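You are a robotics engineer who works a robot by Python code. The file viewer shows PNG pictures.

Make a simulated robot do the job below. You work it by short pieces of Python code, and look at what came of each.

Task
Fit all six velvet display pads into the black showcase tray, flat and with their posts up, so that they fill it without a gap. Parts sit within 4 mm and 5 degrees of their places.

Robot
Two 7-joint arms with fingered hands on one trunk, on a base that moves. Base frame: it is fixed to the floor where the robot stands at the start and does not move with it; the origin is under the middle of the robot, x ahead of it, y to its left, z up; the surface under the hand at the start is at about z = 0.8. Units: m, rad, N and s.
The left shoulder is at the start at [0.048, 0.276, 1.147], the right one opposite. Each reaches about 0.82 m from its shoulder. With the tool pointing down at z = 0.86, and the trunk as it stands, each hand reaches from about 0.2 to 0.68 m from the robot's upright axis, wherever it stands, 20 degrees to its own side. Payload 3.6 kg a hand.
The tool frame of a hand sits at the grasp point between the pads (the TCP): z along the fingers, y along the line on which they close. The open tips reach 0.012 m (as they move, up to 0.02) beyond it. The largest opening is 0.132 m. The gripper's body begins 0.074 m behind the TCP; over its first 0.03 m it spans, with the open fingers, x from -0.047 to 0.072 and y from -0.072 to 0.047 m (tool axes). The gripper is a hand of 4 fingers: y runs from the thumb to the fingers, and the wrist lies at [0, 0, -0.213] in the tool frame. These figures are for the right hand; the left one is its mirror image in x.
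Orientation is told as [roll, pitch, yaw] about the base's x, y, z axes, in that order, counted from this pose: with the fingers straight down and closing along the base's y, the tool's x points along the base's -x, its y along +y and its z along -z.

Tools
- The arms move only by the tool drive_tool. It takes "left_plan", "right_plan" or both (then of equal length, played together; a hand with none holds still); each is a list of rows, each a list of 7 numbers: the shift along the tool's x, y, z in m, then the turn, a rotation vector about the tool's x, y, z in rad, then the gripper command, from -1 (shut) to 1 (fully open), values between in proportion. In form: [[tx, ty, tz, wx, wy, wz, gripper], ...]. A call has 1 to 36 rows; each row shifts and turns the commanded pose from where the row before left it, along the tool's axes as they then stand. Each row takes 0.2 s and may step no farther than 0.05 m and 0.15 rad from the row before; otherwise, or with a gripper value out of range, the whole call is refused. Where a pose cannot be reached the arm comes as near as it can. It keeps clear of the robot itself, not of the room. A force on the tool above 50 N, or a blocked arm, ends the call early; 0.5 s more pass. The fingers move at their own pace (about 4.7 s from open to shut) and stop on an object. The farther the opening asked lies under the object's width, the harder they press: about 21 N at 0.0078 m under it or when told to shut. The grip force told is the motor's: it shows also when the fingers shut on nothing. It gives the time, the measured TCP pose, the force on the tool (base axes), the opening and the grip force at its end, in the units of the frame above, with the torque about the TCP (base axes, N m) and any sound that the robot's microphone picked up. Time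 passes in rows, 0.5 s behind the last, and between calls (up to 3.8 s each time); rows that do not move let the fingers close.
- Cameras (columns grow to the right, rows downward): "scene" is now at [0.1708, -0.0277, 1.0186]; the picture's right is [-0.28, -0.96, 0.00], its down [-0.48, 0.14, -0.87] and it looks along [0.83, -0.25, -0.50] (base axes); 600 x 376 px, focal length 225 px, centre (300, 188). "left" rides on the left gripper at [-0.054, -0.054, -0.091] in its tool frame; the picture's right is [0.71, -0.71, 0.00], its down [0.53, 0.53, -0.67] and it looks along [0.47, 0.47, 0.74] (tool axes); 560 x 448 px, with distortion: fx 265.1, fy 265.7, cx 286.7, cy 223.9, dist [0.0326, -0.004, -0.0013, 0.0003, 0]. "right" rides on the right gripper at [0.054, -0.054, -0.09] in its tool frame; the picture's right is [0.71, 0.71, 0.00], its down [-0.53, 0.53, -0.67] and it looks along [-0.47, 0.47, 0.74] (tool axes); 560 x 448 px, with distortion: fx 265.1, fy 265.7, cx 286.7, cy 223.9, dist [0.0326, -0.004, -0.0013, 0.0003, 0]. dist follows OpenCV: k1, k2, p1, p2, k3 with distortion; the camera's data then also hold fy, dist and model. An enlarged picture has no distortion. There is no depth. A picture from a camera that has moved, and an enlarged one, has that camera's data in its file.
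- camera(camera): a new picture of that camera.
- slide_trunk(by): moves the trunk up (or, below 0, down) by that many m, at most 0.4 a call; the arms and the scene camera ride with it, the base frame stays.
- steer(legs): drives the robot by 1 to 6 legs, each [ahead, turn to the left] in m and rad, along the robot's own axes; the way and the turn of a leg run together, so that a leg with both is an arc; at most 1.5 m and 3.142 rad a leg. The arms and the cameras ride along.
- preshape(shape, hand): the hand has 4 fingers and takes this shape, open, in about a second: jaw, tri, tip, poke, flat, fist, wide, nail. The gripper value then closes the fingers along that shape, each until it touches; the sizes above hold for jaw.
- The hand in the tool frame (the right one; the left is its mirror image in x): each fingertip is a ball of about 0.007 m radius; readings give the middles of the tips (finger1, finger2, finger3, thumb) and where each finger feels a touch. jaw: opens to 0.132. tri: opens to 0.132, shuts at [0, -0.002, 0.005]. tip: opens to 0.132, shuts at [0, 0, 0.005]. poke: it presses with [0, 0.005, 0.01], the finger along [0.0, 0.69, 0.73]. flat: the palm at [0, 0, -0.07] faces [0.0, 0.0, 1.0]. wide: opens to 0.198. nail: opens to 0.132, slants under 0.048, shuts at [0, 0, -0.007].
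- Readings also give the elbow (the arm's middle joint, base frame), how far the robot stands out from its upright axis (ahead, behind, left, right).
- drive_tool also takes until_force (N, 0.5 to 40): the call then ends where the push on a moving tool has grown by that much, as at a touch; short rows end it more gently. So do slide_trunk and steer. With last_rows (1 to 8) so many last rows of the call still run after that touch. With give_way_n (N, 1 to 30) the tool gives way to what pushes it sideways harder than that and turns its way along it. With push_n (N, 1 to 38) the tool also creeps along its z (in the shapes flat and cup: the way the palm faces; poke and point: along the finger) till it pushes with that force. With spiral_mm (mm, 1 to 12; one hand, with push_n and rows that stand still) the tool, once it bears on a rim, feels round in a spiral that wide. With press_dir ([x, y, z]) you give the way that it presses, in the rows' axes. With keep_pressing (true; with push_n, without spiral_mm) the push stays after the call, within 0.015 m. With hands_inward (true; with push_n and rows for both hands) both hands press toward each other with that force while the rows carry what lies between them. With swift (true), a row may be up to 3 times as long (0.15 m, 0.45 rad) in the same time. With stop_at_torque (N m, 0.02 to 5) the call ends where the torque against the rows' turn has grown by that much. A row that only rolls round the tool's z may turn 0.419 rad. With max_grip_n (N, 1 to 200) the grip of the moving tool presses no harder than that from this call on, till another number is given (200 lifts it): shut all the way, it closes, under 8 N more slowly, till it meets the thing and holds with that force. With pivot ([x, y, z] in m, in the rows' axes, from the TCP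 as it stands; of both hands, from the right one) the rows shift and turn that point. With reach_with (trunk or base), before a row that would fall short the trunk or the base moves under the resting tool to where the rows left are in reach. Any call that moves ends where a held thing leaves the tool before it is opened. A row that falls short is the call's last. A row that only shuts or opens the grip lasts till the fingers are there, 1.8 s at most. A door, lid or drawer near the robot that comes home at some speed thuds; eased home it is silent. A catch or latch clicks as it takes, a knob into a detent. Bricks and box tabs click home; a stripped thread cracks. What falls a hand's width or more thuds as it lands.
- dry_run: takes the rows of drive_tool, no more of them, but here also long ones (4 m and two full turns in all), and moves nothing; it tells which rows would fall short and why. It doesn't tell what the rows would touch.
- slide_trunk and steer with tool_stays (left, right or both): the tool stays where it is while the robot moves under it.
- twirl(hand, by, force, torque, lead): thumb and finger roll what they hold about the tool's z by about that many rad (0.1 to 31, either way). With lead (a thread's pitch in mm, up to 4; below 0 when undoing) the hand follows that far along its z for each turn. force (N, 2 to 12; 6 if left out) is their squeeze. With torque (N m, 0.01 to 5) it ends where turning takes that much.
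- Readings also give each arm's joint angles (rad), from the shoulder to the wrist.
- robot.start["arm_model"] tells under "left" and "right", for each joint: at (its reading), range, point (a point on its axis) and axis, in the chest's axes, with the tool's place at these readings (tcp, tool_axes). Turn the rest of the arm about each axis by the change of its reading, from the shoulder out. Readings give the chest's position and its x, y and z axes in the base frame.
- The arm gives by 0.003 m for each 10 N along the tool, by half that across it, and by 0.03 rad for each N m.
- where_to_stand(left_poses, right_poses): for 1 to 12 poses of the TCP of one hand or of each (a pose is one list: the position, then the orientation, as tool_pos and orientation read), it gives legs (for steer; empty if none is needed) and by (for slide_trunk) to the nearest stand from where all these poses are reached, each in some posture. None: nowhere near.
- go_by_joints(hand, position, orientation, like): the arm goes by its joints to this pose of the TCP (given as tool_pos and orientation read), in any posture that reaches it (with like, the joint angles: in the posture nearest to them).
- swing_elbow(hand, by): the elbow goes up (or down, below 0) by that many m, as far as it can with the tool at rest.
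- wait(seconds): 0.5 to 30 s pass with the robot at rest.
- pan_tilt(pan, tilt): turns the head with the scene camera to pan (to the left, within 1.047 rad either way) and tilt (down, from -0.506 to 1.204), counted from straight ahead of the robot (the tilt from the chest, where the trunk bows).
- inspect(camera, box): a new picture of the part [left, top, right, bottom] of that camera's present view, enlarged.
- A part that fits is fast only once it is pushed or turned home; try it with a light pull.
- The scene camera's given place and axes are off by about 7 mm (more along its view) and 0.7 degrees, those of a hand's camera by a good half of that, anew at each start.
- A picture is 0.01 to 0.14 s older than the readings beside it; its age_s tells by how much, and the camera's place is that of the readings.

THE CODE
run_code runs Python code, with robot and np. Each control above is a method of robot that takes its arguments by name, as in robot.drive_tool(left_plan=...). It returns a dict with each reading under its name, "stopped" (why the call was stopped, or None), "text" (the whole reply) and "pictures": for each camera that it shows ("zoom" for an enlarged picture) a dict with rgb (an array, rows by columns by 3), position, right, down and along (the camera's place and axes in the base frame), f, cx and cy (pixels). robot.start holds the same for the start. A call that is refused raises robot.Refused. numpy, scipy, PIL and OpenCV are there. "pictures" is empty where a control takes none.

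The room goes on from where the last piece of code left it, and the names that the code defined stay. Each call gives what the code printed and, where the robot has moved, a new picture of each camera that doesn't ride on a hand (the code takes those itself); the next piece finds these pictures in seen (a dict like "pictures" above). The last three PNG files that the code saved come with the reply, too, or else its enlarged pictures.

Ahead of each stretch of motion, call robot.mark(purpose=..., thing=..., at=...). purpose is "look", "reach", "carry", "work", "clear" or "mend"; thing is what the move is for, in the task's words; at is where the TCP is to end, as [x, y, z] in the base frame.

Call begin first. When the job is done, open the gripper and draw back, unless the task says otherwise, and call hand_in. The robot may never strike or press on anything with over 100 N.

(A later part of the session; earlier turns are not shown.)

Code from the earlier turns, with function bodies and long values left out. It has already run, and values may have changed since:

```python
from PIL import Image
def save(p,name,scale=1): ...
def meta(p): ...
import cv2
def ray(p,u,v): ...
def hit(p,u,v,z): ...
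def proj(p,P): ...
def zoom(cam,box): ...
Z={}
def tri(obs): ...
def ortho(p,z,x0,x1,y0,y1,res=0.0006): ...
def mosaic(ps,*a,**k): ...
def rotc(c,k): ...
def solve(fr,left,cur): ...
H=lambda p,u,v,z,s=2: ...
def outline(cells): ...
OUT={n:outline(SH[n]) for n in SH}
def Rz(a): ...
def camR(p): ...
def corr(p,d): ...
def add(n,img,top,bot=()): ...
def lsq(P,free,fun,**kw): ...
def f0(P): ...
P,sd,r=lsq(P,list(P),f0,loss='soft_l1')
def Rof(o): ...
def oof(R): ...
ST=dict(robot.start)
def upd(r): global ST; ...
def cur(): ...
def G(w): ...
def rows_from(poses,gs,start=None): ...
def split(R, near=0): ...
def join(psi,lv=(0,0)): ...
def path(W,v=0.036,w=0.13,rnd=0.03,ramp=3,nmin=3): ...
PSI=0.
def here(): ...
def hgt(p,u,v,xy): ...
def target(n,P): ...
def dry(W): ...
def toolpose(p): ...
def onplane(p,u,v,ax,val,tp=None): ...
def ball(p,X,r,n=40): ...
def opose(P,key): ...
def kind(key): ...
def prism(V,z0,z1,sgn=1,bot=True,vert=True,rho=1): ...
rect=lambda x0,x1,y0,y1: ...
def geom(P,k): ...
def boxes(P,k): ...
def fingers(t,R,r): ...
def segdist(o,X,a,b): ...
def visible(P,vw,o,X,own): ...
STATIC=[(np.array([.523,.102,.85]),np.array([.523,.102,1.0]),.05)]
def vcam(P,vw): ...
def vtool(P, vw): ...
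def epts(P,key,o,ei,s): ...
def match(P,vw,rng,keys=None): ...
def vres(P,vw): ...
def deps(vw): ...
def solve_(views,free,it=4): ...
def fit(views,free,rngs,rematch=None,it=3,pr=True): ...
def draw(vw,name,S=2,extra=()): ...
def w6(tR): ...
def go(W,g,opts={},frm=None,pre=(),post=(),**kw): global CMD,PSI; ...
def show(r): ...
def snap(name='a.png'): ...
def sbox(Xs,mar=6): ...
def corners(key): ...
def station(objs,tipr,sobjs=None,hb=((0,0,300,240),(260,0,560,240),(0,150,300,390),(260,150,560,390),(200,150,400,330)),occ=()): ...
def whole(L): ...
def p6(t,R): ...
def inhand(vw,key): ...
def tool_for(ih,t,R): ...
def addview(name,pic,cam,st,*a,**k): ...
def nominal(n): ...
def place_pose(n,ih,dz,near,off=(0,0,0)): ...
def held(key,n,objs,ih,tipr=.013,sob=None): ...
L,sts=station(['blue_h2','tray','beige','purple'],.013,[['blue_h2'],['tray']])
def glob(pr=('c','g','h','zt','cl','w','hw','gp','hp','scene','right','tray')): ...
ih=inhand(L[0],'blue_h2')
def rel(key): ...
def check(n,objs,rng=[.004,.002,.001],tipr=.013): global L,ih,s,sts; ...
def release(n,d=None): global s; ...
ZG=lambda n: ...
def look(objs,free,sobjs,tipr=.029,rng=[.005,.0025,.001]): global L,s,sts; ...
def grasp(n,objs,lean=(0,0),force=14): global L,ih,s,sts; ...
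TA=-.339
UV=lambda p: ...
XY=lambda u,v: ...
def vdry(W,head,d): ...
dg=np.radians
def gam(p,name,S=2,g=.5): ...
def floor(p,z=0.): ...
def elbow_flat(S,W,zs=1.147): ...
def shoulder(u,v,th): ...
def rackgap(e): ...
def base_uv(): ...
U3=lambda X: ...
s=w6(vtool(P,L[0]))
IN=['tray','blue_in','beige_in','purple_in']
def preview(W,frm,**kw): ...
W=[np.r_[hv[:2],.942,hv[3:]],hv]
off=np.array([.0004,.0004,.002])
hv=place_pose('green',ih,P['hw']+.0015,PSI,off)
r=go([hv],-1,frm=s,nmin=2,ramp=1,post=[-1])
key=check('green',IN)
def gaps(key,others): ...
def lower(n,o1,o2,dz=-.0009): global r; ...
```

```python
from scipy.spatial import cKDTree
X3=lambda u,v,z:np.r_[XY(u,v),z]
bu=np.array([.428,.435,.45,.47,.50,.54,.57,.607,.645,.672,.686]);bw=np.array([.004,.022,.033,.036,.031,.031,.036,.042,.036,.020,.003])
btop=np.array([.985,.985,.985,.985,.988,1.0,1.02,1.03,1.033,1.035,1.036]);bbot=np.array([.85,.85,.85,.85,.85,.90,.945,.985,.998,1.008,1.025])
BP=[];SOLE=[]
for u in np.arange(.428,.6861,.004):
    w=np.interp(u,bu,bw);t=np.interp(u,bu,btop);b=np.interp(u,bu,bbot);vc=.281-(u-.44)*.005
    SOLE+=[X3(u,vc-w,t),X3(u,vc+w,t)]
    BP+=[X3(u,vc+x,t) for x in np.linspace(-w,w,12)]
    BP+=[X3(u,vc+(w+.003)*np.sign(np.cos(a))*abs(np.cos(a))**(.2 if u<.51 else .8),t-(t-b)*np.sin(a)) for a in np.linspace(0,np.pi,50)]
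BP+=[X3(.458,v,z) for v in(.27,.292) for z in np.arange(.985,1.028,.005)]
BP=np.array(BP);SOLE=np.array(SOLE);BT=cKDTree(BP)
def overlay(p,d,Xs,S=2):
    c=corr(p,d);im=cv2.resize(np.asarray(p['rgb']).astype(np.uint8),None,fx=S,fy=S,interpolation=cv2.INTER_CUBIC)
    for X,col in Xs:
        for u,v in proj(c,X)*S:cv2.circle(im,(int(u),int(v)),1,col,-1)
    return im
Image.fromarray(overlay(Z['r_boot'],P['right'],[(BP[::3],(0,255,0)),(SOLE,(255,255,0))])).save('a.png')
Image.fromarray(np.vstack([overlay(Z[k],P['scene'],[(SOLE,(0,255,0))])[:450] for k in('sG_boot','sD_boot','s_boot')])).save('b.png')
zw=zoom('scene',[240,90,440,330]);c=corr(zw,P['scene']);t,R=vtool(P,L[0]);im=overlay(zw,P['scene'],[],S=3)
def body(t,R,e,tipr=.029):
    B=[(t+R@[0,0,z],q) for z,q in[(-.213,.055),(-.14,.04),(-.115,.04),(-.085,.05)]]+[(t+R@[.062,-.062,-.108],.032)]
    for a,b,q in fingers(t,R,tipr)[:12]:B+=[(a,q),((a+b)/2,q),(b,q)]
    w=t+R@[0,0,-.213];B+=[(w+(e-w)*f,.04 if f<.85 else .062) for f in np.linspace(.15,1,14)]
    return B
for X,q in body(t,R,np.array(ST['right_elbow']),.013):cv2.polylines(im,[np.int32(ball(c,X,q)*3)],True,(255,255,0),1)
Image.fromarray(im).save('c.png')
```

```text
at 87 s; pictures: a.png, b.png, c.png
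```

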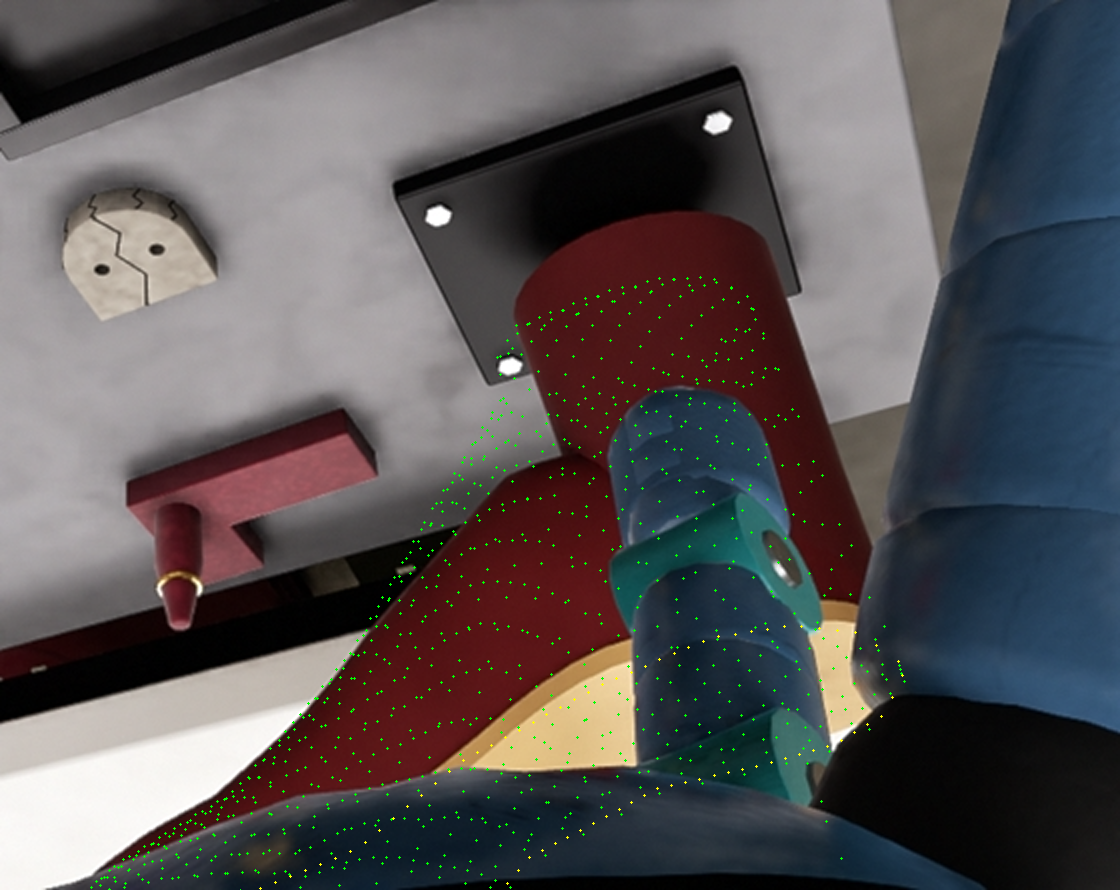

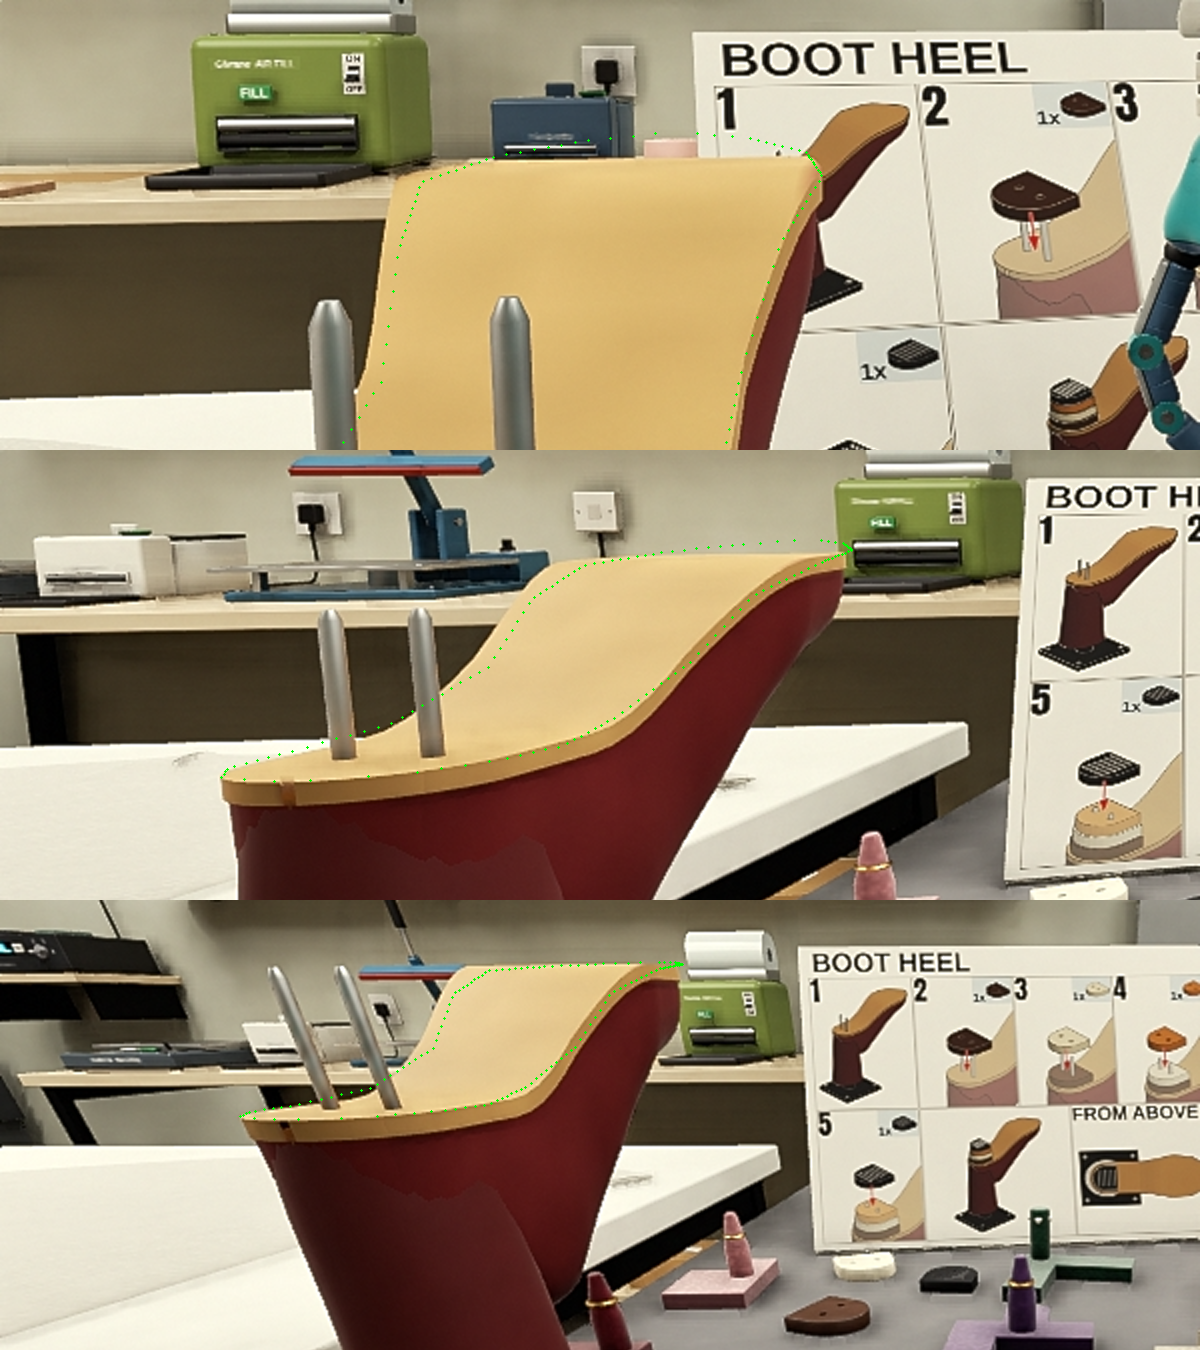

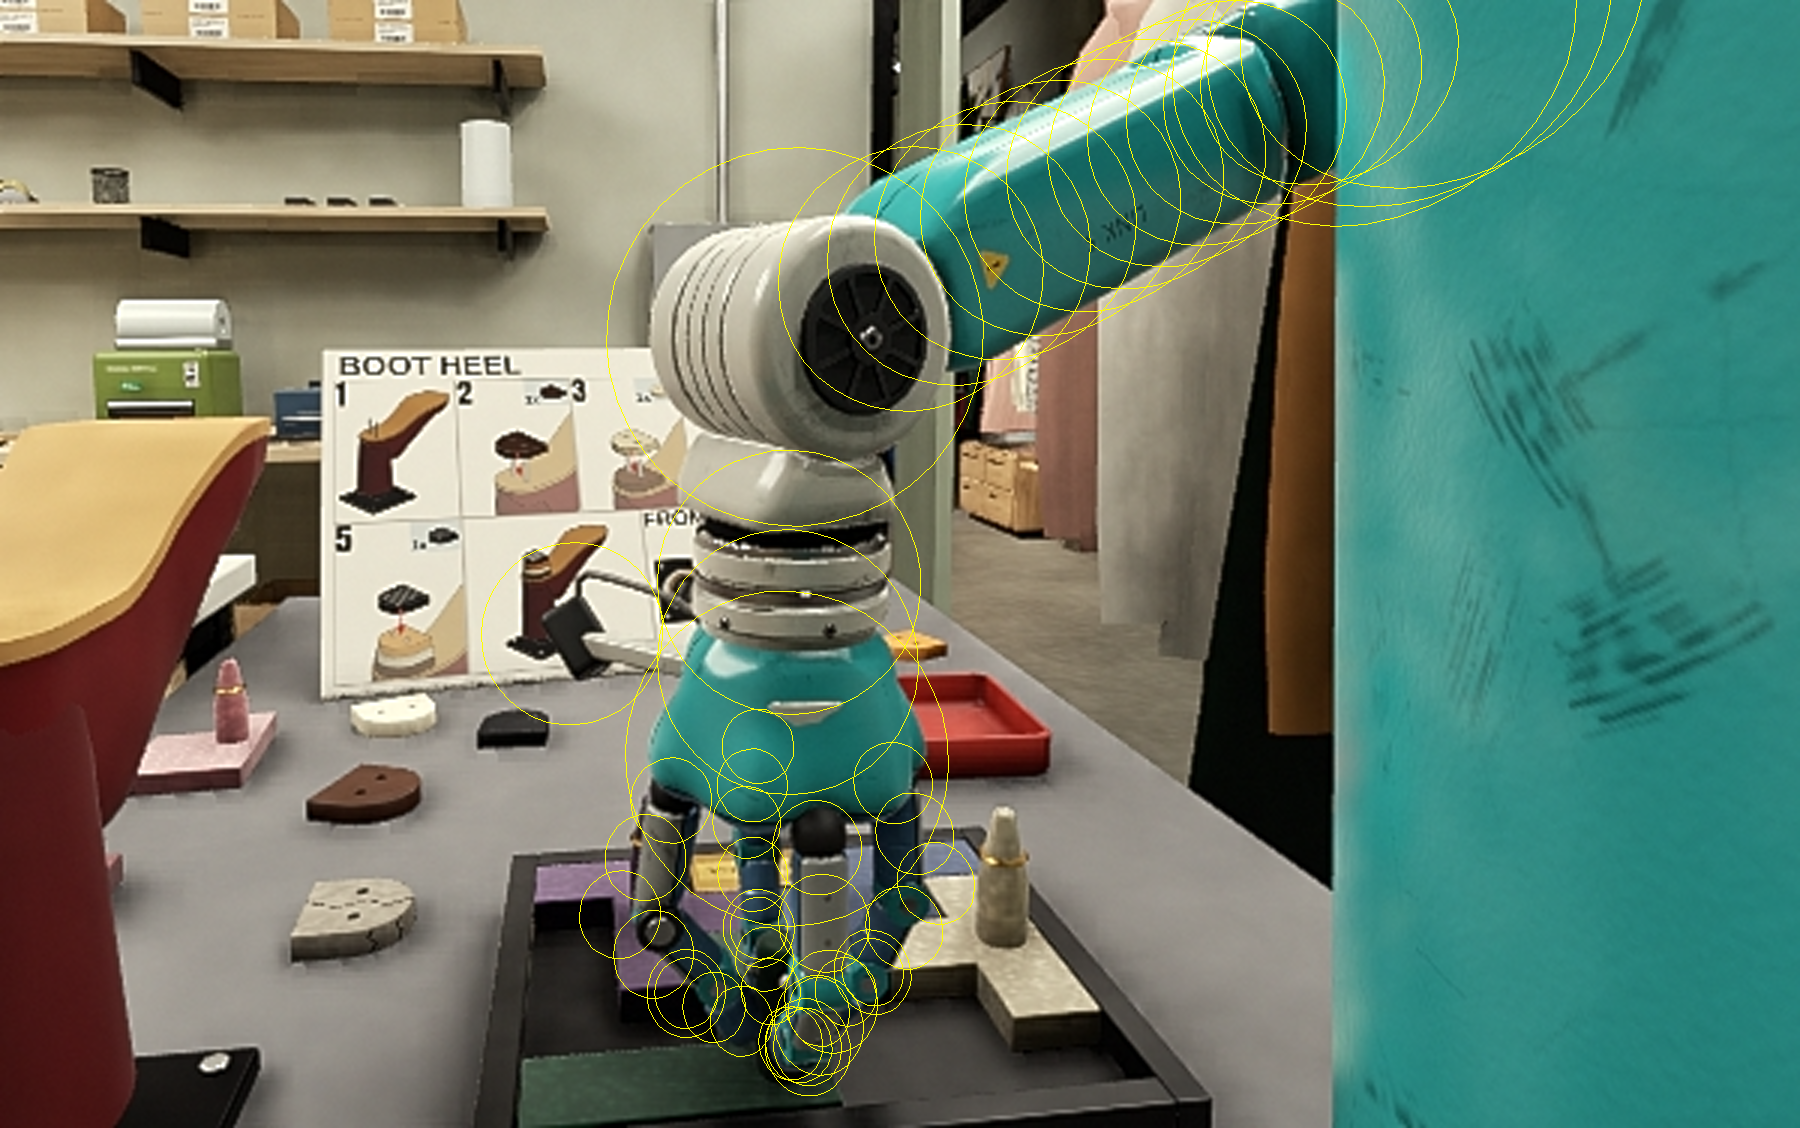

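```python
BP=np.vstack([BP,BP+X3(0,.005,0)]);BP[:,2]=np.minimum(BP[:,2],1.034);BT=cKDTree(BP)
def elbow_est(S,W,up=.035):
    e,D=elbow_flat(S,W);S3=np.r_[S,1.147];d=(np.array(W)-S3)/D;c=S3+d*((e-S3)@d);rad=max(np.linalg.norm(e-c),.02)
    n=np.cross(d,[0,0,1]);n/=np.linalg.norm(n);k=np.cross(n,d);ph=np.arcsin(min(up/rad,.99));return c+rad*(np.cos(ph)*n+np.sin(ph)*k),D
def clear(t,R,S,up=.035):
    w=t-R[:,2]*.213;e,D=elbow_est(S,U3(w),up);E=X3(*e)
    parts={'wrist':[(t+R@[0,0,z],q) for z,q in[(-.213,.048),(-.165,.035),(-.14,.035),(-.115,.037),(-.085,.048)]],'cam':[(t+R@[.06,-.06,-.108],.028)],
     'fing':[(x,q) for a,b,q in fingers(t,R,.029)[:12] for x in(a,b)],'fore':[(w+(E-w)*f,.038 if f<.85 else .062) for f in np.linspace(.15,1,14)]}
    o={k:float((BT.query(np.array([x for x,q in v]))[0]-[q for x,q in v]).min()) for k,v in parts.items()};o['rack']=float(rackgap(e))-.045;o['D']=float(D);o['-D']=-float(D);return o
def clear_path(W,frm,S,shift=(0,0),**kw):
    poses=path([frm]+[np.r_[w,np.zeros(6-len(w))] for w in W],**kw);O=[clear(t+np.r_[shift,0],R,S) for t,R in poses]
    return len(poses),{k:round(min(o[k] for o in O),3) for k in O[0]}
u0,v0,th=base_uv();S0=shoulder(u0,v0,th);hd=np.array([np.cos(th),np.sin(th)]);print(S0)
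D=.15;pre=P['pink'][:2]-XY(*(D*hd));print(UV(pre))
Wp=[np.r_[s[:2],.925,s[3],0,0],np.r_[XY(.735,.095),.925,dg(170)],np.r_[pre,.895,dg(194.6)]]
print(clear_path(Wp,s,S0,rnd=[.025,.08]))
for d in np.linspace(0,D,4):print(d,clear(np.r_[pre+XY(*(d*hd)),.895],join(dg(194.6)),S0+d*hd))
print('pick',clear(np.r_[P['pink'][:2],.836],join(dg(194.6)),S0+D*hd))
print(dry([[*s[:2],.925,s[3]],[*pre,.895,dg(194.6)],[*pre,.835,dg(194.6)],[*(pre+XY(.008,.004)),.835,dg(194.6)]])['text'])
def leanv(deg,az):
    a=dg(az)+TA;return dg(deg)*np.array([-np.sin(a),np.cos(a)])
for d in(.12,.17):
  for deg in(0,8,12,16):
    for az in((0,) if deg==0 else(0,20,40,60)):
        R=join(dg(100),leanv(deg,az));print(d,deg,az,[{k:round(v,3) for k,v in clear(np.r_[P['red'][:2],.836],R,S0+d*hd,up).items() if k in ks} for up,ks in((.035,('wrist','cam','fore','D')),(.12,('fore',)))])
```

```text
[ 0.2477 -0.071 ]
[0.7492 0.2154]
(16, {'wrist': 0.049, 'cam': 0.057, 'fing': 0.063, 'fore': 0.081, 'rack': 0.07, 'D': 0.248, '-D': -0.579})
0.0 {'wrist': 0.04928656932831675, 'cam': 0.05654466108975925, 'fing': 0.06289590247075902, 'fore': 0.08060365778867026, 'rack': 0.3196501136359188, 'D': 0.578899675208245, '-D': -0.578899675208245}
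0.049999999999999996 {'wrist': 0.05928325893016653, 'cam': 0.09571816784863271, 'fing': 0.08138416403460985, 'fore': 0.07690964219049262, 'rack': 0.3592171847065387, 'D': 0.5788996752082449, '-D': -0.5788996752082449}
0.09999999999999999 {'wrist': 0.08563776757870346, 'cam': 0.14029671977321787, 'fing': 0.09899592276002459, 'fore': 0.08001018923217629, 'rack': 0.3987842557771586, 'D': 0.578899675208245, '-D': -0.578899675208245}
0.15 {'wrist': 0.12105360906826577, 'cam': 0.18715880563799478, 'fing': 0.12887808352289815, 'fore': 0.08340197165080723, 'rack': 0.43835132684777844, 'D': 0.578899675208245, '-D': -0.578899675208245}
pick {'wrist': 0.11488160583005498, 'cam': 0.20136825524082252, 'fing': 0.1605006172407243, 'fore': 0.04583542134923178, 'rack': 0.4529688922408081, 'D': 0.585839426768301, '-D': -0.585839426768301}
every row is in reach
right fingertips at the last pose, as now bent (base frame): [[0.798, -0.041, 0.828], [0.79, -0.056, 0.828], [0.774, -0.047, 0.828], [0.783, -0.031, 0.828]]
0.12 0 0 [{'wrist': -0.008, 'cam': 0.079, 'fore': -0.011, 'D': 0.488}, {'fore': 0.002}]
0.12 8 0 [{'wrist': 0.005, 'cam': 0.097, 'fore': -0.009, 'D': 0.51}, {'fore': 0.003}]
0.12 8 20 [{'wrist': 0.013, 'cam': 0.097, 'fore': -0.007, 'D': 0.515}, {'fore': 0.007}]
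0.12 8 40 [{'wrist': 0.018, 'cam': 0.095, 'fore': -0.007, 'D': 0.517}, {'fore': 0.01}]
0.12 8 60 [{'wrist': 0.02, 'cam': 0.092, 'fore': -0.006, 'D': 0.516}, {'fore': 0.011}]
0.12 12 0 [{'wrist': 0.013, 'cam': 0.106, 'fore': -0.008, 'D': 0.521}, {'fore': 0.006}]
0.12 12 20 [{'wrist': 0.024, 'cam': 0.106, 'fore': -0.005, 'D': 0.529}, {'fore': 0.012}]
0.12 12 40 [{'wrist': 0.031, 'cam': 0.103, 'fore': -0.004, 'D': 0.532}, {'fore': 0.016}]
0.12 12 60 [{'wrist': 0.034, 'cam': 0.098, 'fore': -0.004, 'D': 0.53}, {'fore': 0.018}]
0.12 16 0 [{'wrist': 0.023, 'cam': 0.115, 'fore': -0.006, 'D': 0.533}, {'fore': 0.01}]
0.12 16 20 [{'wrist': 0.035, 'cam': 0.115, 'fore': -0.005, 'D': 0.543}, {'fore': 0.016}]
0.12 16 40 [{'wrist': 0.044, 'cam': 0.111, 'fore': -0.003, 'D': 0.547}, {'fore': 0.022}]
0.12 16 60 [{'wrist': 0.048, 'cam': 0.105, 'fore': -0.002, 'D': 0.545}, {'fore': 0.024}]
0.17 0 0 [{'wrist': -0.008, 'cam': 0.079, 'fore': -0.011, 'D': 0.439}, {'fore': 0.002}]
0.17 8 0 [{'wrist': 0.005, 'cam': 0.097, 'fore': -0.007, 'D': 0.462}, {'fore': 0.005}]
0.17 8 20 [{'wrist': 0.013, 'cam': 0.097, 'fore': -0.006, 'D': 0.467}, {'fore': 0.008}]
0.17 8 40 [{'wrist': 0.018, 'cam': 0.095, 'fore': -0.005, 'D': 0.469}, {'fore': 0.011}]
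0.17 8 60 [{'wrist': 0.02, 'cam': 0.092, 'fore': -0.005, 'D': 0.468}, {'fore': 0.012}]
0.17 12 0 [{'wrist': 0.013, 'cam': 0.106, 'fore': -0.005, 'D': 0.473}, {'fore': 0.009}]
0.17 12 20 [{'wrist': 0.024, 'cam': 0.106, 'fore': -0.003, 'D': 0.481}, {'fore': 0.014}]
0.17 12 40 [{'wrist': 0.031, 'cam': 0.103, 'fore': -0.002, 'D': 0.484}, {'fore': 0.017}]
0.17 12 60 [{'wrist': 0.034, 'cam': 0.098, 'fore': -0.003, 'D': 0.482}, {'fore': 0.018}]
0.17 16 0 [{'wrist': 0.023, 'cam': 0.115, 'fore': -0.0, 'D': 0.485}, {'fore': 0.013}]
0.17 16 20 [{'wrist': 0.035, 'cam': 0.115, 'fore': -0.001, 'D': 0.495}, {'fore': 0.019}]
0.17 16 40 [{'wrist': 0.044, 'cam': 0.111, 'fore': -0.001, 'D': 0.499}, {'fore': 0.022}]
0.17 16 60 [{'wrist': 0.048, 'cam': 0.105, 'fore': -0.001, 'D': 0.496}, {'fore': 0.024}]
at 87 s; pictures: scene
```

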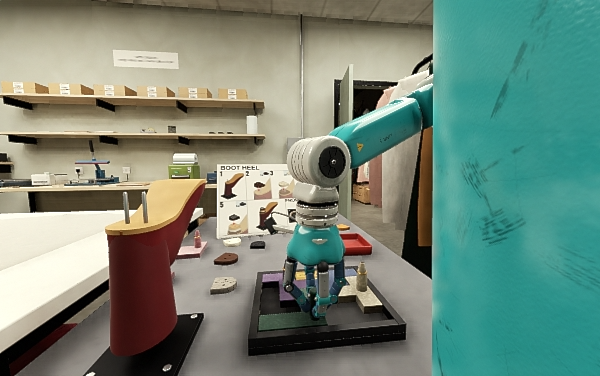

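```python
r=release('green',[-.0014,.0002,-.0005])
assert r['right_finger_gap']>.035
robot.mark(purpose='reach',thing='pink velvet display pad',at=[*map(float,P['pink'][:2]),ZG('pink')])
Wp=[np.r_[s[:2],.927,s[3],s[4],s[5]/2],np.r_[XY(.735,.095),.925,dg(170)],np.r_[pre,.897,dg(194.6)]]
r=go(Wp,G(.045),frm=s,rnd=[.025,.08])
assert not r['stopped'] and 'leant' not in r['text']
P['green_in']=nominal('green');IN.append('green_in')
look(IN+['pink','red'],['green_in','purple_in'],[['pink'],['tray']])
print('elbow uv',UV(r['right_elbow']))
draw(whole(L),'a.png');draw(L[-1],'b.png')
```

```text
released: gap 0.0457 [0.0, 0.2, -0.4] None 88.5
16 rows; err [-2.8  0.8  0.   0.8 -1.3  9. ]
clock: 92.1
right_tool_pos: [0.7754, -0.0452, 0.897]
right_orientation: [-0.001, -0.009, -2.886]
right_contact_force: [-0.7, -0.3, -0.7]
right_wrist_torque: [0.0, 0.0, -0.02]
right_finger_gap: 0.0457
right_finger_force: 0.1
right_fingertips: [[0.0292, 0.0002, 0.0046], [0.0, 0.0288, 0.0052], [-0.0287, 0.0002, 0.0054], [-0.0008, -0.0288, 0.0048]]
right_joint angles: [1.299, 1.004, -1.183, 0.747, -1.56, 1.527, -1.25]
right_elbow: [0.5169, -0.1765, 1.129]
right joints allow a turn about the tool's z of: [4.189, -1.745]
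robot x, y, heading: [0.0159, 0.055, 0.574]
chest position: [0.0233, 0.0561, 1.1246]
stops so far: 2
green_in [ -67.74   16.95 3140.81] +- [0.13 0.11 2.42]
purple_in [  34.63   51.69 4716.41] +- [0.16 0.1  2.78]
st_r26 [ 0.69 -0.6   0.15 -0.32  0.46 -0.08] +- [0.86 0.42 0.58 1.08 1.02 1.06]
st_s26 [ 0.18 -0.12 -0.28  0.4  -0.06  0.32] +- [0.08 0.18 0.2  0.39 0.29 0.27]
median res 0.208 835
tool [ 0.7769 -0.0448  0.8965  3.3979 -0.0028  0.0111] vs cmd [-1.4  1.2 -0.5  1.4 -2.8 11.1]
blue_in [-0.7  0.7 -1.2  0.   0.   0. ]
beige_in [ 0.1 -0.   2.3  0.   0.   0. ]
purple_in [0.7 0.8 4.  0.  0.  0. ]
green_in [ 0.1 -0.  -0.8  0.   0.   0. ]
elbow uv [0.5462 0.0054]
at 92 s; pictures: scene, a.png, b.png
```

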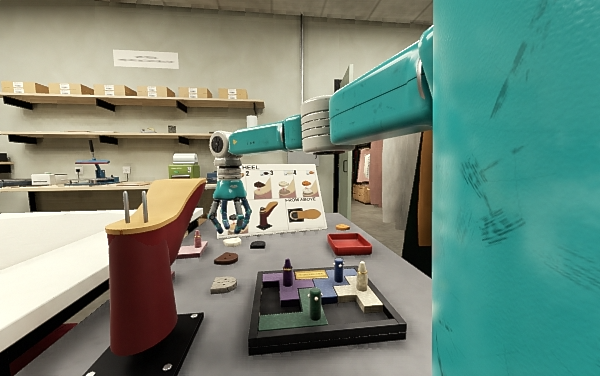

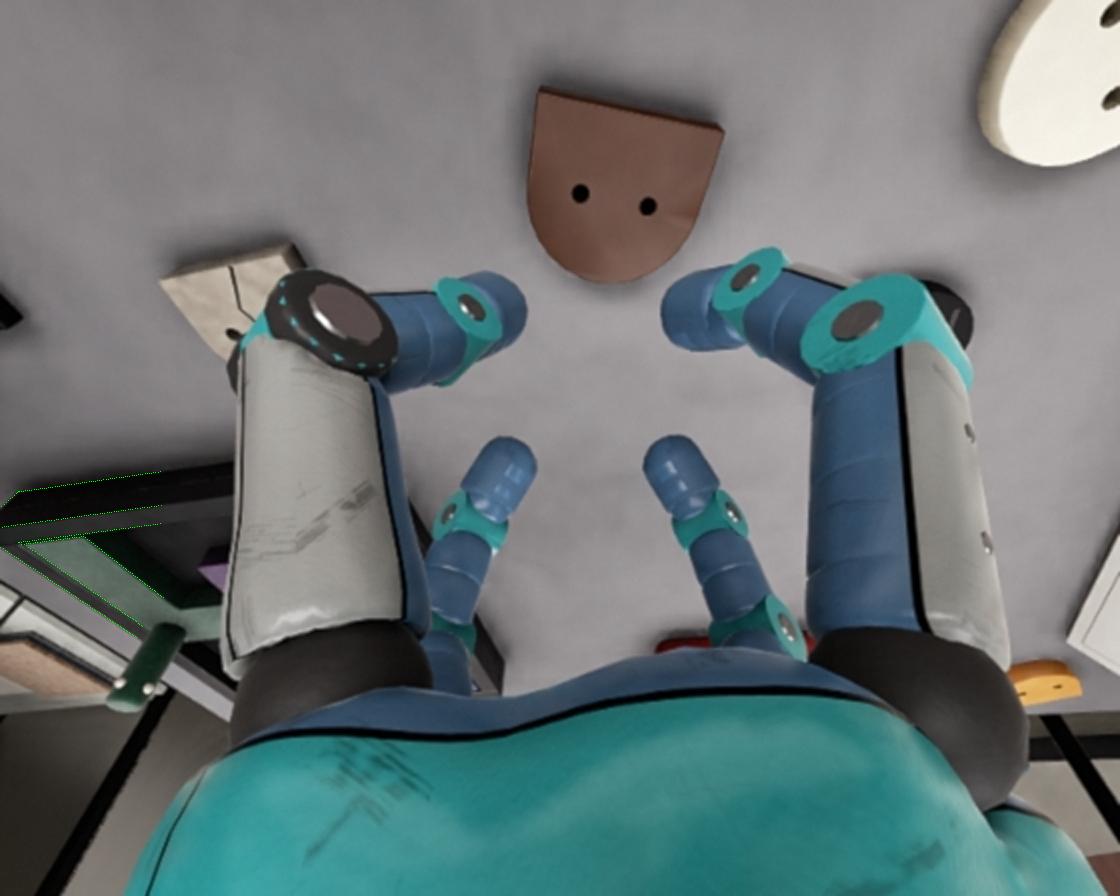

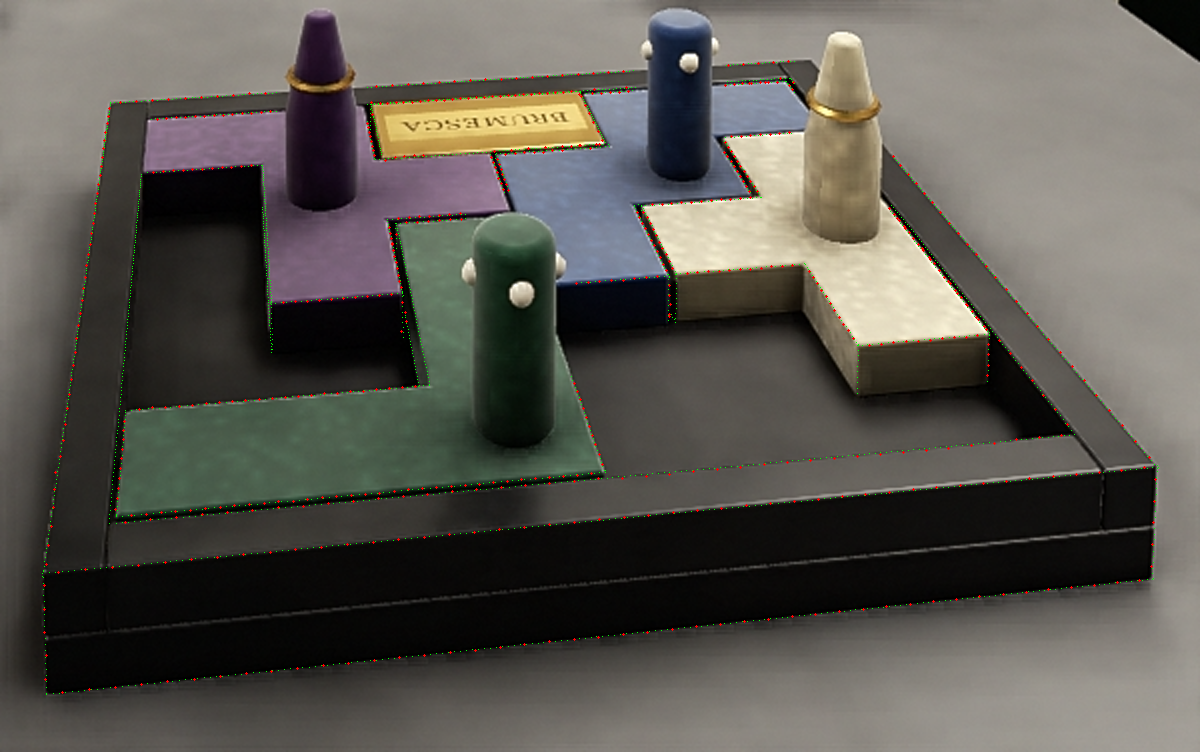

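```python
r=upd(robot.steer(legs=[[D,0]]));show(r);print('elbow uv',UV(r['right_elbow']),'base',base_uv())
CMD=np.r_[P['pink'][:2],.897,PSI,0,0]
look(IN+['pink','red'],['pink'],[['tray']])
s=w6(vtool(P,L[0]));print(s)
S1=shoulder(*base_uv());print(S1,clear(np.r_[P['pink'][:2],.836],join(PSI),S1,up=-.005))
print(dry([[*P['pink'][:2],.835,PSI]])['text'])
draw(whole(L),'a.png')
```

```text
clock: 93.7
right_tool_pos: [0.9002, 0.0346, 0.8963]
right_orientation: [-0.001, -0.009, -2.888]
right_contact_force: [0.5, -0.4, -0.8]
right_wrist_torque: [0.0, 0.02, -0.01]
right_finger_gap: 0.0457
right_finger_force: 0.1
right_fingertips: [[0.0292, 0.0002, 0.0046], [0.0, 0.0288, 0.0052], [-0.0287, 0.0002, 0.0054], [-0.0008, -0.0288, 0.0048]]
right_joint angles: [1.297, 1.007, -1.183, 0.754, -1.56, 1.525, -1.246]
right_elbow: [0.6432, -0.0971, 1.1255]
robot x, y, heading: [0.1389, 0.1351, 0.575]
chest position: [0.1489, 0.1387, 1.1235]
stops so far: 2
elbow uv [0.6389 0.1223] base (np.float64(0.08606816142987171), np.float64(0.1736015310649118), 0.9139999999999999)
pink [ 904.64   35.34 -268.6 ] +- [0.23 0.18 2.13]
st_r27 [ 0.49 -0.78 -1.17  0.1  -0.44 -0.62] +- [0.23 0.28 0.26 1.06 0.55 0.54]
st_s27 [-0.04  0.   -0.13  0.86 -0.18 -0.1 ] +- [0.29 0.27 0.36 0.67 0.71 0.69]
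median res 0.228 614
tool [ 0.9013  0.0362  0.8958  3.3964 -0.0045  0.0101] vs cmd [-2.9  0.8 -1.2 -0.  -4.5 10.1]
blue_in [-0.7  0.7 -1.2  0.   0.   0. ]
beige_in [ 0.1 -0.   2.3  0.   0.   0. ]
purple_in [0.7 0.8 4.  0.  0.  0. ]
green_in [ 0.1 -0.  -0.8  0.   0.   0. ]
[ 0.9013  0.0362  0.8958  3.3964 -0.0045  0.0101]
[0.3372 0.0457] {'wrist': 0.11533265049439391, 'cam': 0.2017493398974794, 'fing': 0.16086397576624856, 'fore': 0.029545109440304168, 'rack': 0.4469788943684006, 'D': 0.5891274797366594, '-D': -0.5891274797366594}
every row is in reach
right fingertips at the last pose, as now bent (base frame): [[0.932, 0.043, 0.83], [0.912, 0.007, 0.83], [0.876, 0.028, 0.83], [0.897, 0.063, 0.83]]
at 94 s; pictures: scene, a.png
```

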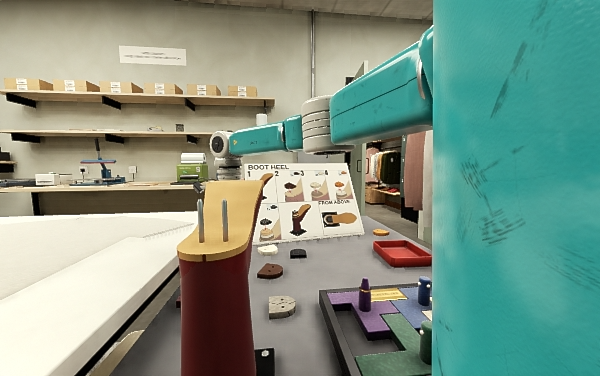

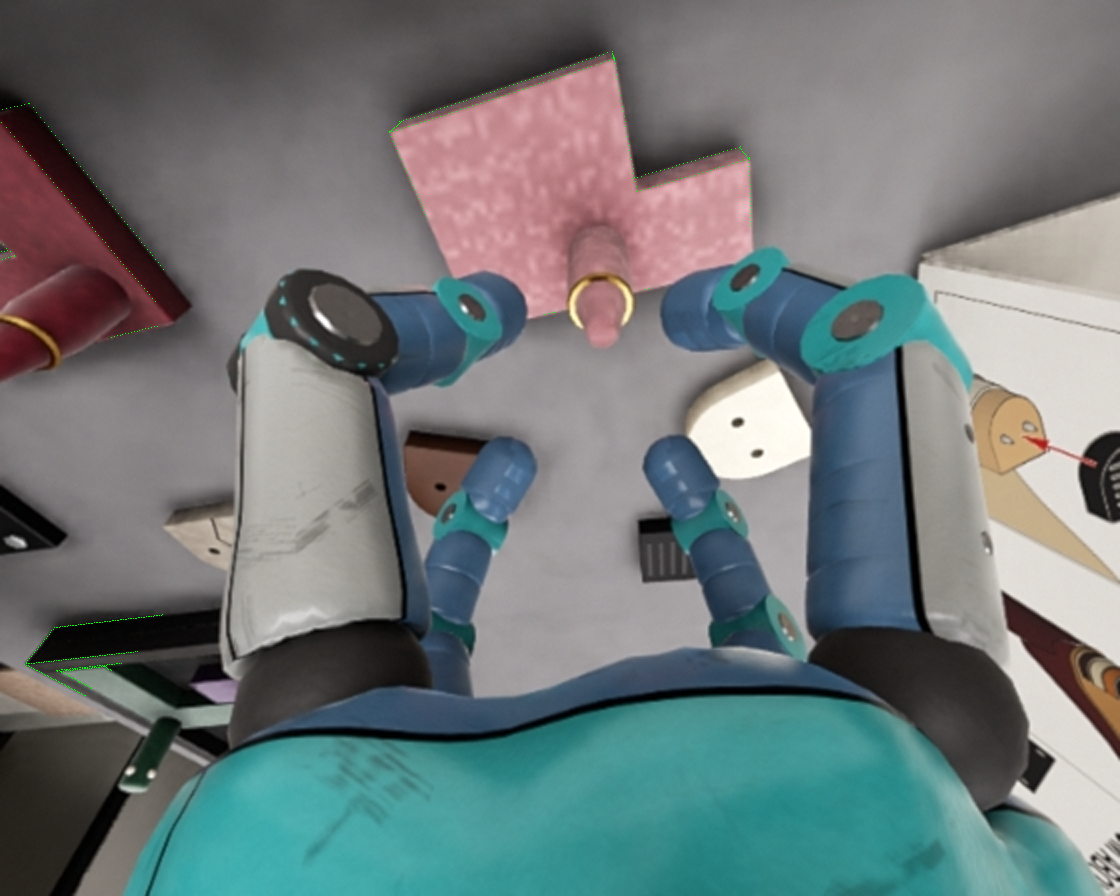

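```python
STATIC[:]=[(X3(.468,.28,.85),X3(.465,.28,.97),.045),(X3(.52,.28,.94),X3(.6,.28,.995),.046),(X3(.6,.28,.995),X3(.655,.28,1.01),.04)]
grasp('pink',IN+['red'],force=16);print('elbow',U3(ST['right_elbow']))
```

```text
7 rows; err [-2.4 -2.3  1.4  0.8  1.  -3.9]
clock: 97.8
right_tool_pos: [0.9019, 0.0342, 0.8376]
right_orientation: [0.0, 0.004, -2.886]
right_contact_force: [0.5, 1.2, 0.2]
right_mean force: [-0.01, -0.07, -0.33]
right_wrist_torque: [-0.03, 0.01, 0.01]
right_finger_gap: 0.0185
right_finger_force: 11.4
right_fingertips: [[0.0163, -0.0002, 0.0054], [-0.0004, 0.0135, 0.0036], [-0.0123, 0.0, 0.004], [-0.0003, -0.0149, 0.004]]
right_touch: [[0.0124, 0.0003, 0.0053], [0.0002, 0.0092, 0.004], [-0.0076, -0.0002, 0.0044], [0.001, -0.0106, 0.0043]]
right_joint angles: [1.218, 0.934, -1.19, 0.667, -1.571, 1.414, -1.29]
right_elbow: [0.6402, -0.0871, 1.0967]
right joints allow a turn about the tool's z of: [4.189, -1.571]
robot x, y, heading: [0.1396, 0.1359, 0.581]
chest position: [0.146, 0.1378, 1.1234]
stops so far: 2
pink_h0 [ 905.58   34.99 -284.87  801.16  -34.08   11.3 ] +- [ 0.63  0.36  3.49  0.61 14.06  6.83]
st_r28 [ 0.07 -1.1   0.52 -0.39  0.47  0.38] +- [0.55 0.26 0.53 1.16 1.02 1.16]
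st_s28 [ 0.06 -0.08 -0.19  0.84 -0.15 -0.15] +- [0.29 0.26 0.36 0.66 0.7  0.68]
median res 0.251 524
in hand [ 0.0014  0.0006  2.6004  0.0363  0.0325 -0.0217] tool [ 0.9041  0.0351  0.8375  3.3979  0.0028 -0.0014] [-0.3 -1.4  1.3  1.5  2.8 -1.4]
elbow [0.6327 0.1308 1.0967]
at 98 s; pictures: scene, a.png, b.png
```

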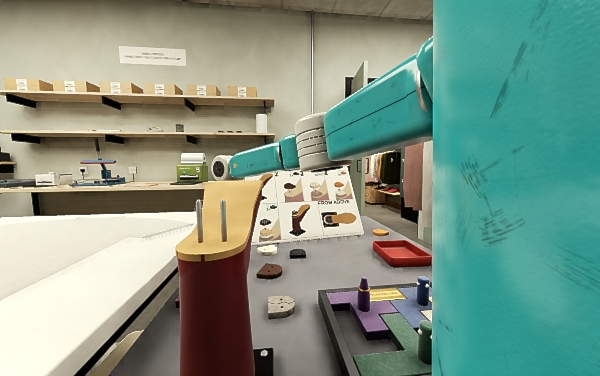

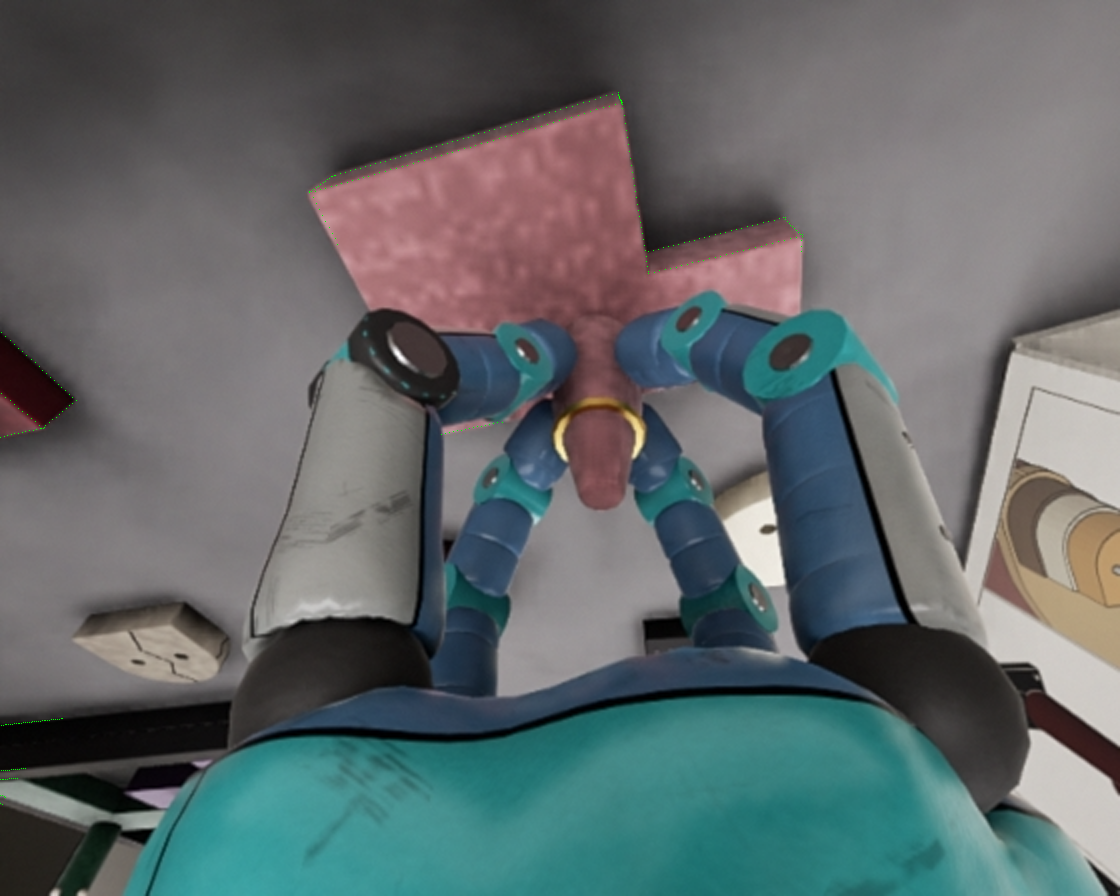

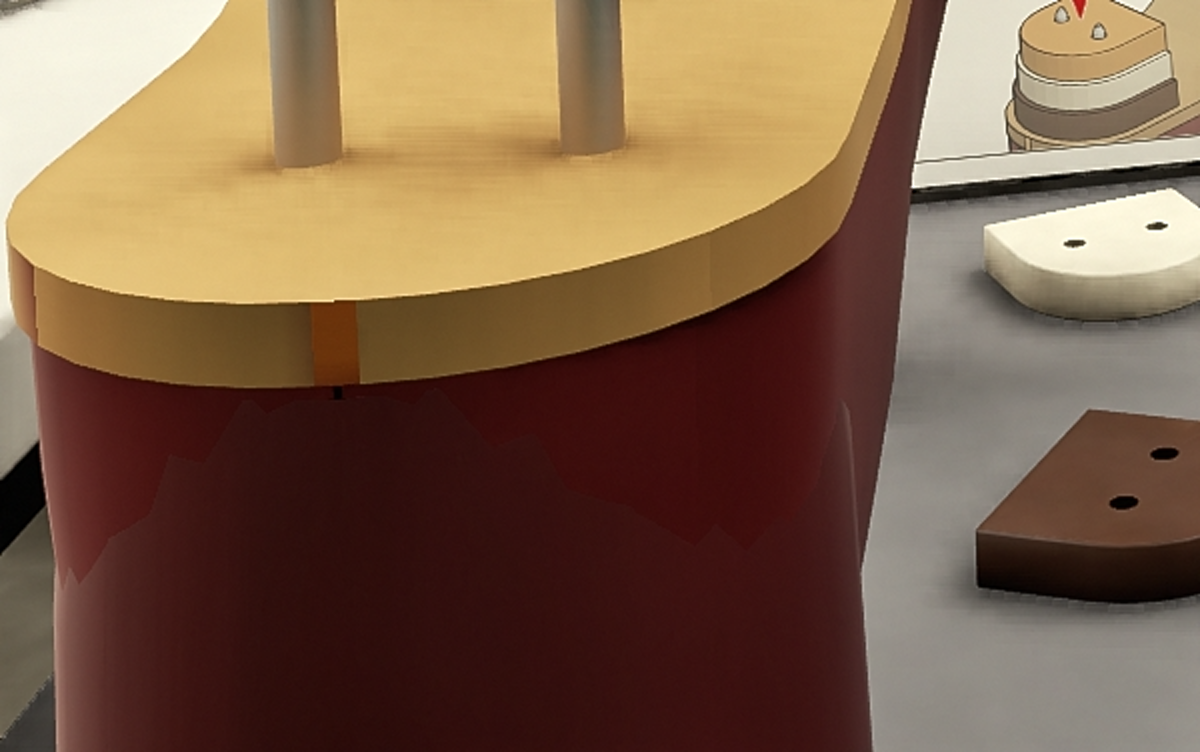

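```python
ZS=[1.147]
def elbow_est(S,W,up=.035):
    e,D=elbow_flat(S,W,ZS[0]);S3=np.r_[S,ZS[0]];d=(np.array(W)-S3)/D;c=S3+d*((e-S3)@d);rad=max(np.linalg.norm(e-c),.02)
    n=np.cross(d,[0,0,1]);n/=np.linalg.norm(n);k=np.cross(n,d);ph=np.arcsin(np.clip(up/rad,-.99,.99));return c+rad*(np.cos(ph)*n+np.sin(ph)*k),D
print(S1)
for by in(.1,.15,.2,.24):
    ZS[0]=1.147+by
    for deg,az in((6,45),(10,30),(10,55),(14,40)):
        R=join(dg(100),leanv(deg,az));print(by,deg,az,[{k:round(v,3) for k,v in clear(np.r_[P['red'][:2],.838],R,S1,up).items() if k in ks} for up,ks in((0,('wrist','fore','D')),(.05,('fore',)),(.1,('fore',)))])
    f=lambda W:dry([[w[0],w[1],w[2]-by,*w[3:]] for w in W])['text'].split('right fingertips')[0]
    tp,tr=target('pink',P),target('red',P)
    print('   PI',f([[*XY(.7,.1),.94,dg(150)],[*tp[:2],.935,dg(100)],[*tp[:2],.85,dg(100)]]))
    print('   red',f([[*XY(.7,.1),.94,dg(150)],[*XY(.78,.28),.92,dg(100)],[*P['red'][:2],.838,dg(100),*leanv(10,45)]]))
    print('   RE',f([[*XY(.7,.1),.94,dg(200)],[*tr[:2],.935,dg(280),*leanv(10,225)],[*tr[:2],.85,dg(280),*leanv(10,225)]]))
ZS[0]=1.147
```

```text
[0.3372 0.0457]
0.1 6 45 [{'wrist': 0.012, 'fore': -0.002, 'D': 0.513}, {'fore': 0.005}, {'fore': 0.013}]
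0.1 10 30 [{'wrist': 0.022, 'fore': -0.001, 'D': 0.526}, {'fore': 0.009}, {'fore': 0.018}]
0.1 10 55 [{'wrist': 0.027, 'fore': 0.0, 'D': 0.527}, {'fore': 0.011}, {'fore': 0.021}]
0.1 14 40 [{'wrist': 0.038, 'fore': 0.002, 'D': 0.542}, {'fore': 0.015}, {'fore': 0.026}]
   PI right hand would fall short: row 2, 3 (row 2: joint 1, 4 at its end (1 is at the shoulder); short by 0.082 m and 0.262 rad; another posture of the arm reaches the last pose; with reach_with the robot looks for a place from which the rows are in reach)

   red every row is in reach

   RE right hand would fall short: row 2, 3 (row 2: joint 1, 4 at its end (1 is at the shoulder); short by 0.049 m and 0.332 rad; another posture of the arm reaches the last pose; with reach_with the robot looks for a place from which the rows are in reach)

0.15 6 45 [{'wrist': 0.012, 'fore': 0.001, 'D': 0.534}, {'fore': 0.009}, {'fore': 0.017}]
0.15 10 30 [{'wrist': 0.022, 'fore': 0.003, 'D': 0.547}, {'fore': 0.013}, {'fore': 0.021}]
0.15 10 55 [{'wrist': 0.027, 'fore': 0.005, 'D': 0.547}, {'fore': 0.016}, {'fore': 0.025}]
0.15 14 40 [{'wrist': 0.038, 'fore': 0.008, 'D': 0.562}, {'fore': 0.02}, {'fore': 0.032}]
   PI right hand would fall short: row 2, 3 (row 2: joint 4 at its end (1 is at the shoulder); short by 0.063 m and 0.209 rad; another posture of the arm reaches the last pose; with reach_with the robot looks for a place from which the rows are in reach)

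   red every row is in reach

   RE right hand would fall short: row 2, 3 (row 2: joint 4 at its end (1 is at the shoulder); short by 0.041 m and 0.279 rad; another posture of the arm reaches the last pose; with reach_with the robot looks for a place from which the rows are in reach)

0.2 6 45 [{'wrist': 0.012, 'fore': 0.005, 'D': 0.559}, {'fore': 0.012}, {'fore': 0.021}]
0.2 10 30 [{'wrist': 0.022, 'fore': 0.009, 'D': 0.572}, {'fore': 0.017}, {'fore': 0.025}]
0.2 10 55 [{'wrist': 0.027, 'fore': 0.011, 'D': 0.572}, {'fore': 0.02}, {'fore': 0.029}]
0.2 14 40 [{'wrist': 0.038, 'fore': 0.014, 'D': 0.587}, {'fore': 0.026}, {'fore': 0.031}]
   PI every row is in reach

   red every row is in reach

   RE every row is in reach

0.24 6 45 [{'wrist': 0.012, 'fore': 0.008, 'D': 0.581}, {'fore': 0.016}, {'fore': 0.021}]
0.24 10 30 [{'wrist': 0.022, 'fore': 0.013, 'D': 0.594}, {'fore': 0.021}, {'fore': 0.021}]
0.24 10 55 [{'wrist': 0.027, 'fore': 0.016, 'D': 0.594}, {'fore': 0.025}, {'fore': 0.025}]
0.24 14 40 [{'wrist': 0.038, 'fore': 0.02, 'D': 0.608}, {'fore': 0.025}, {'fore': 0.025}]
   PI every row is in reach

   red every row is in reach

   RE every row is in reach
at 98 s; pictures: scene
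```

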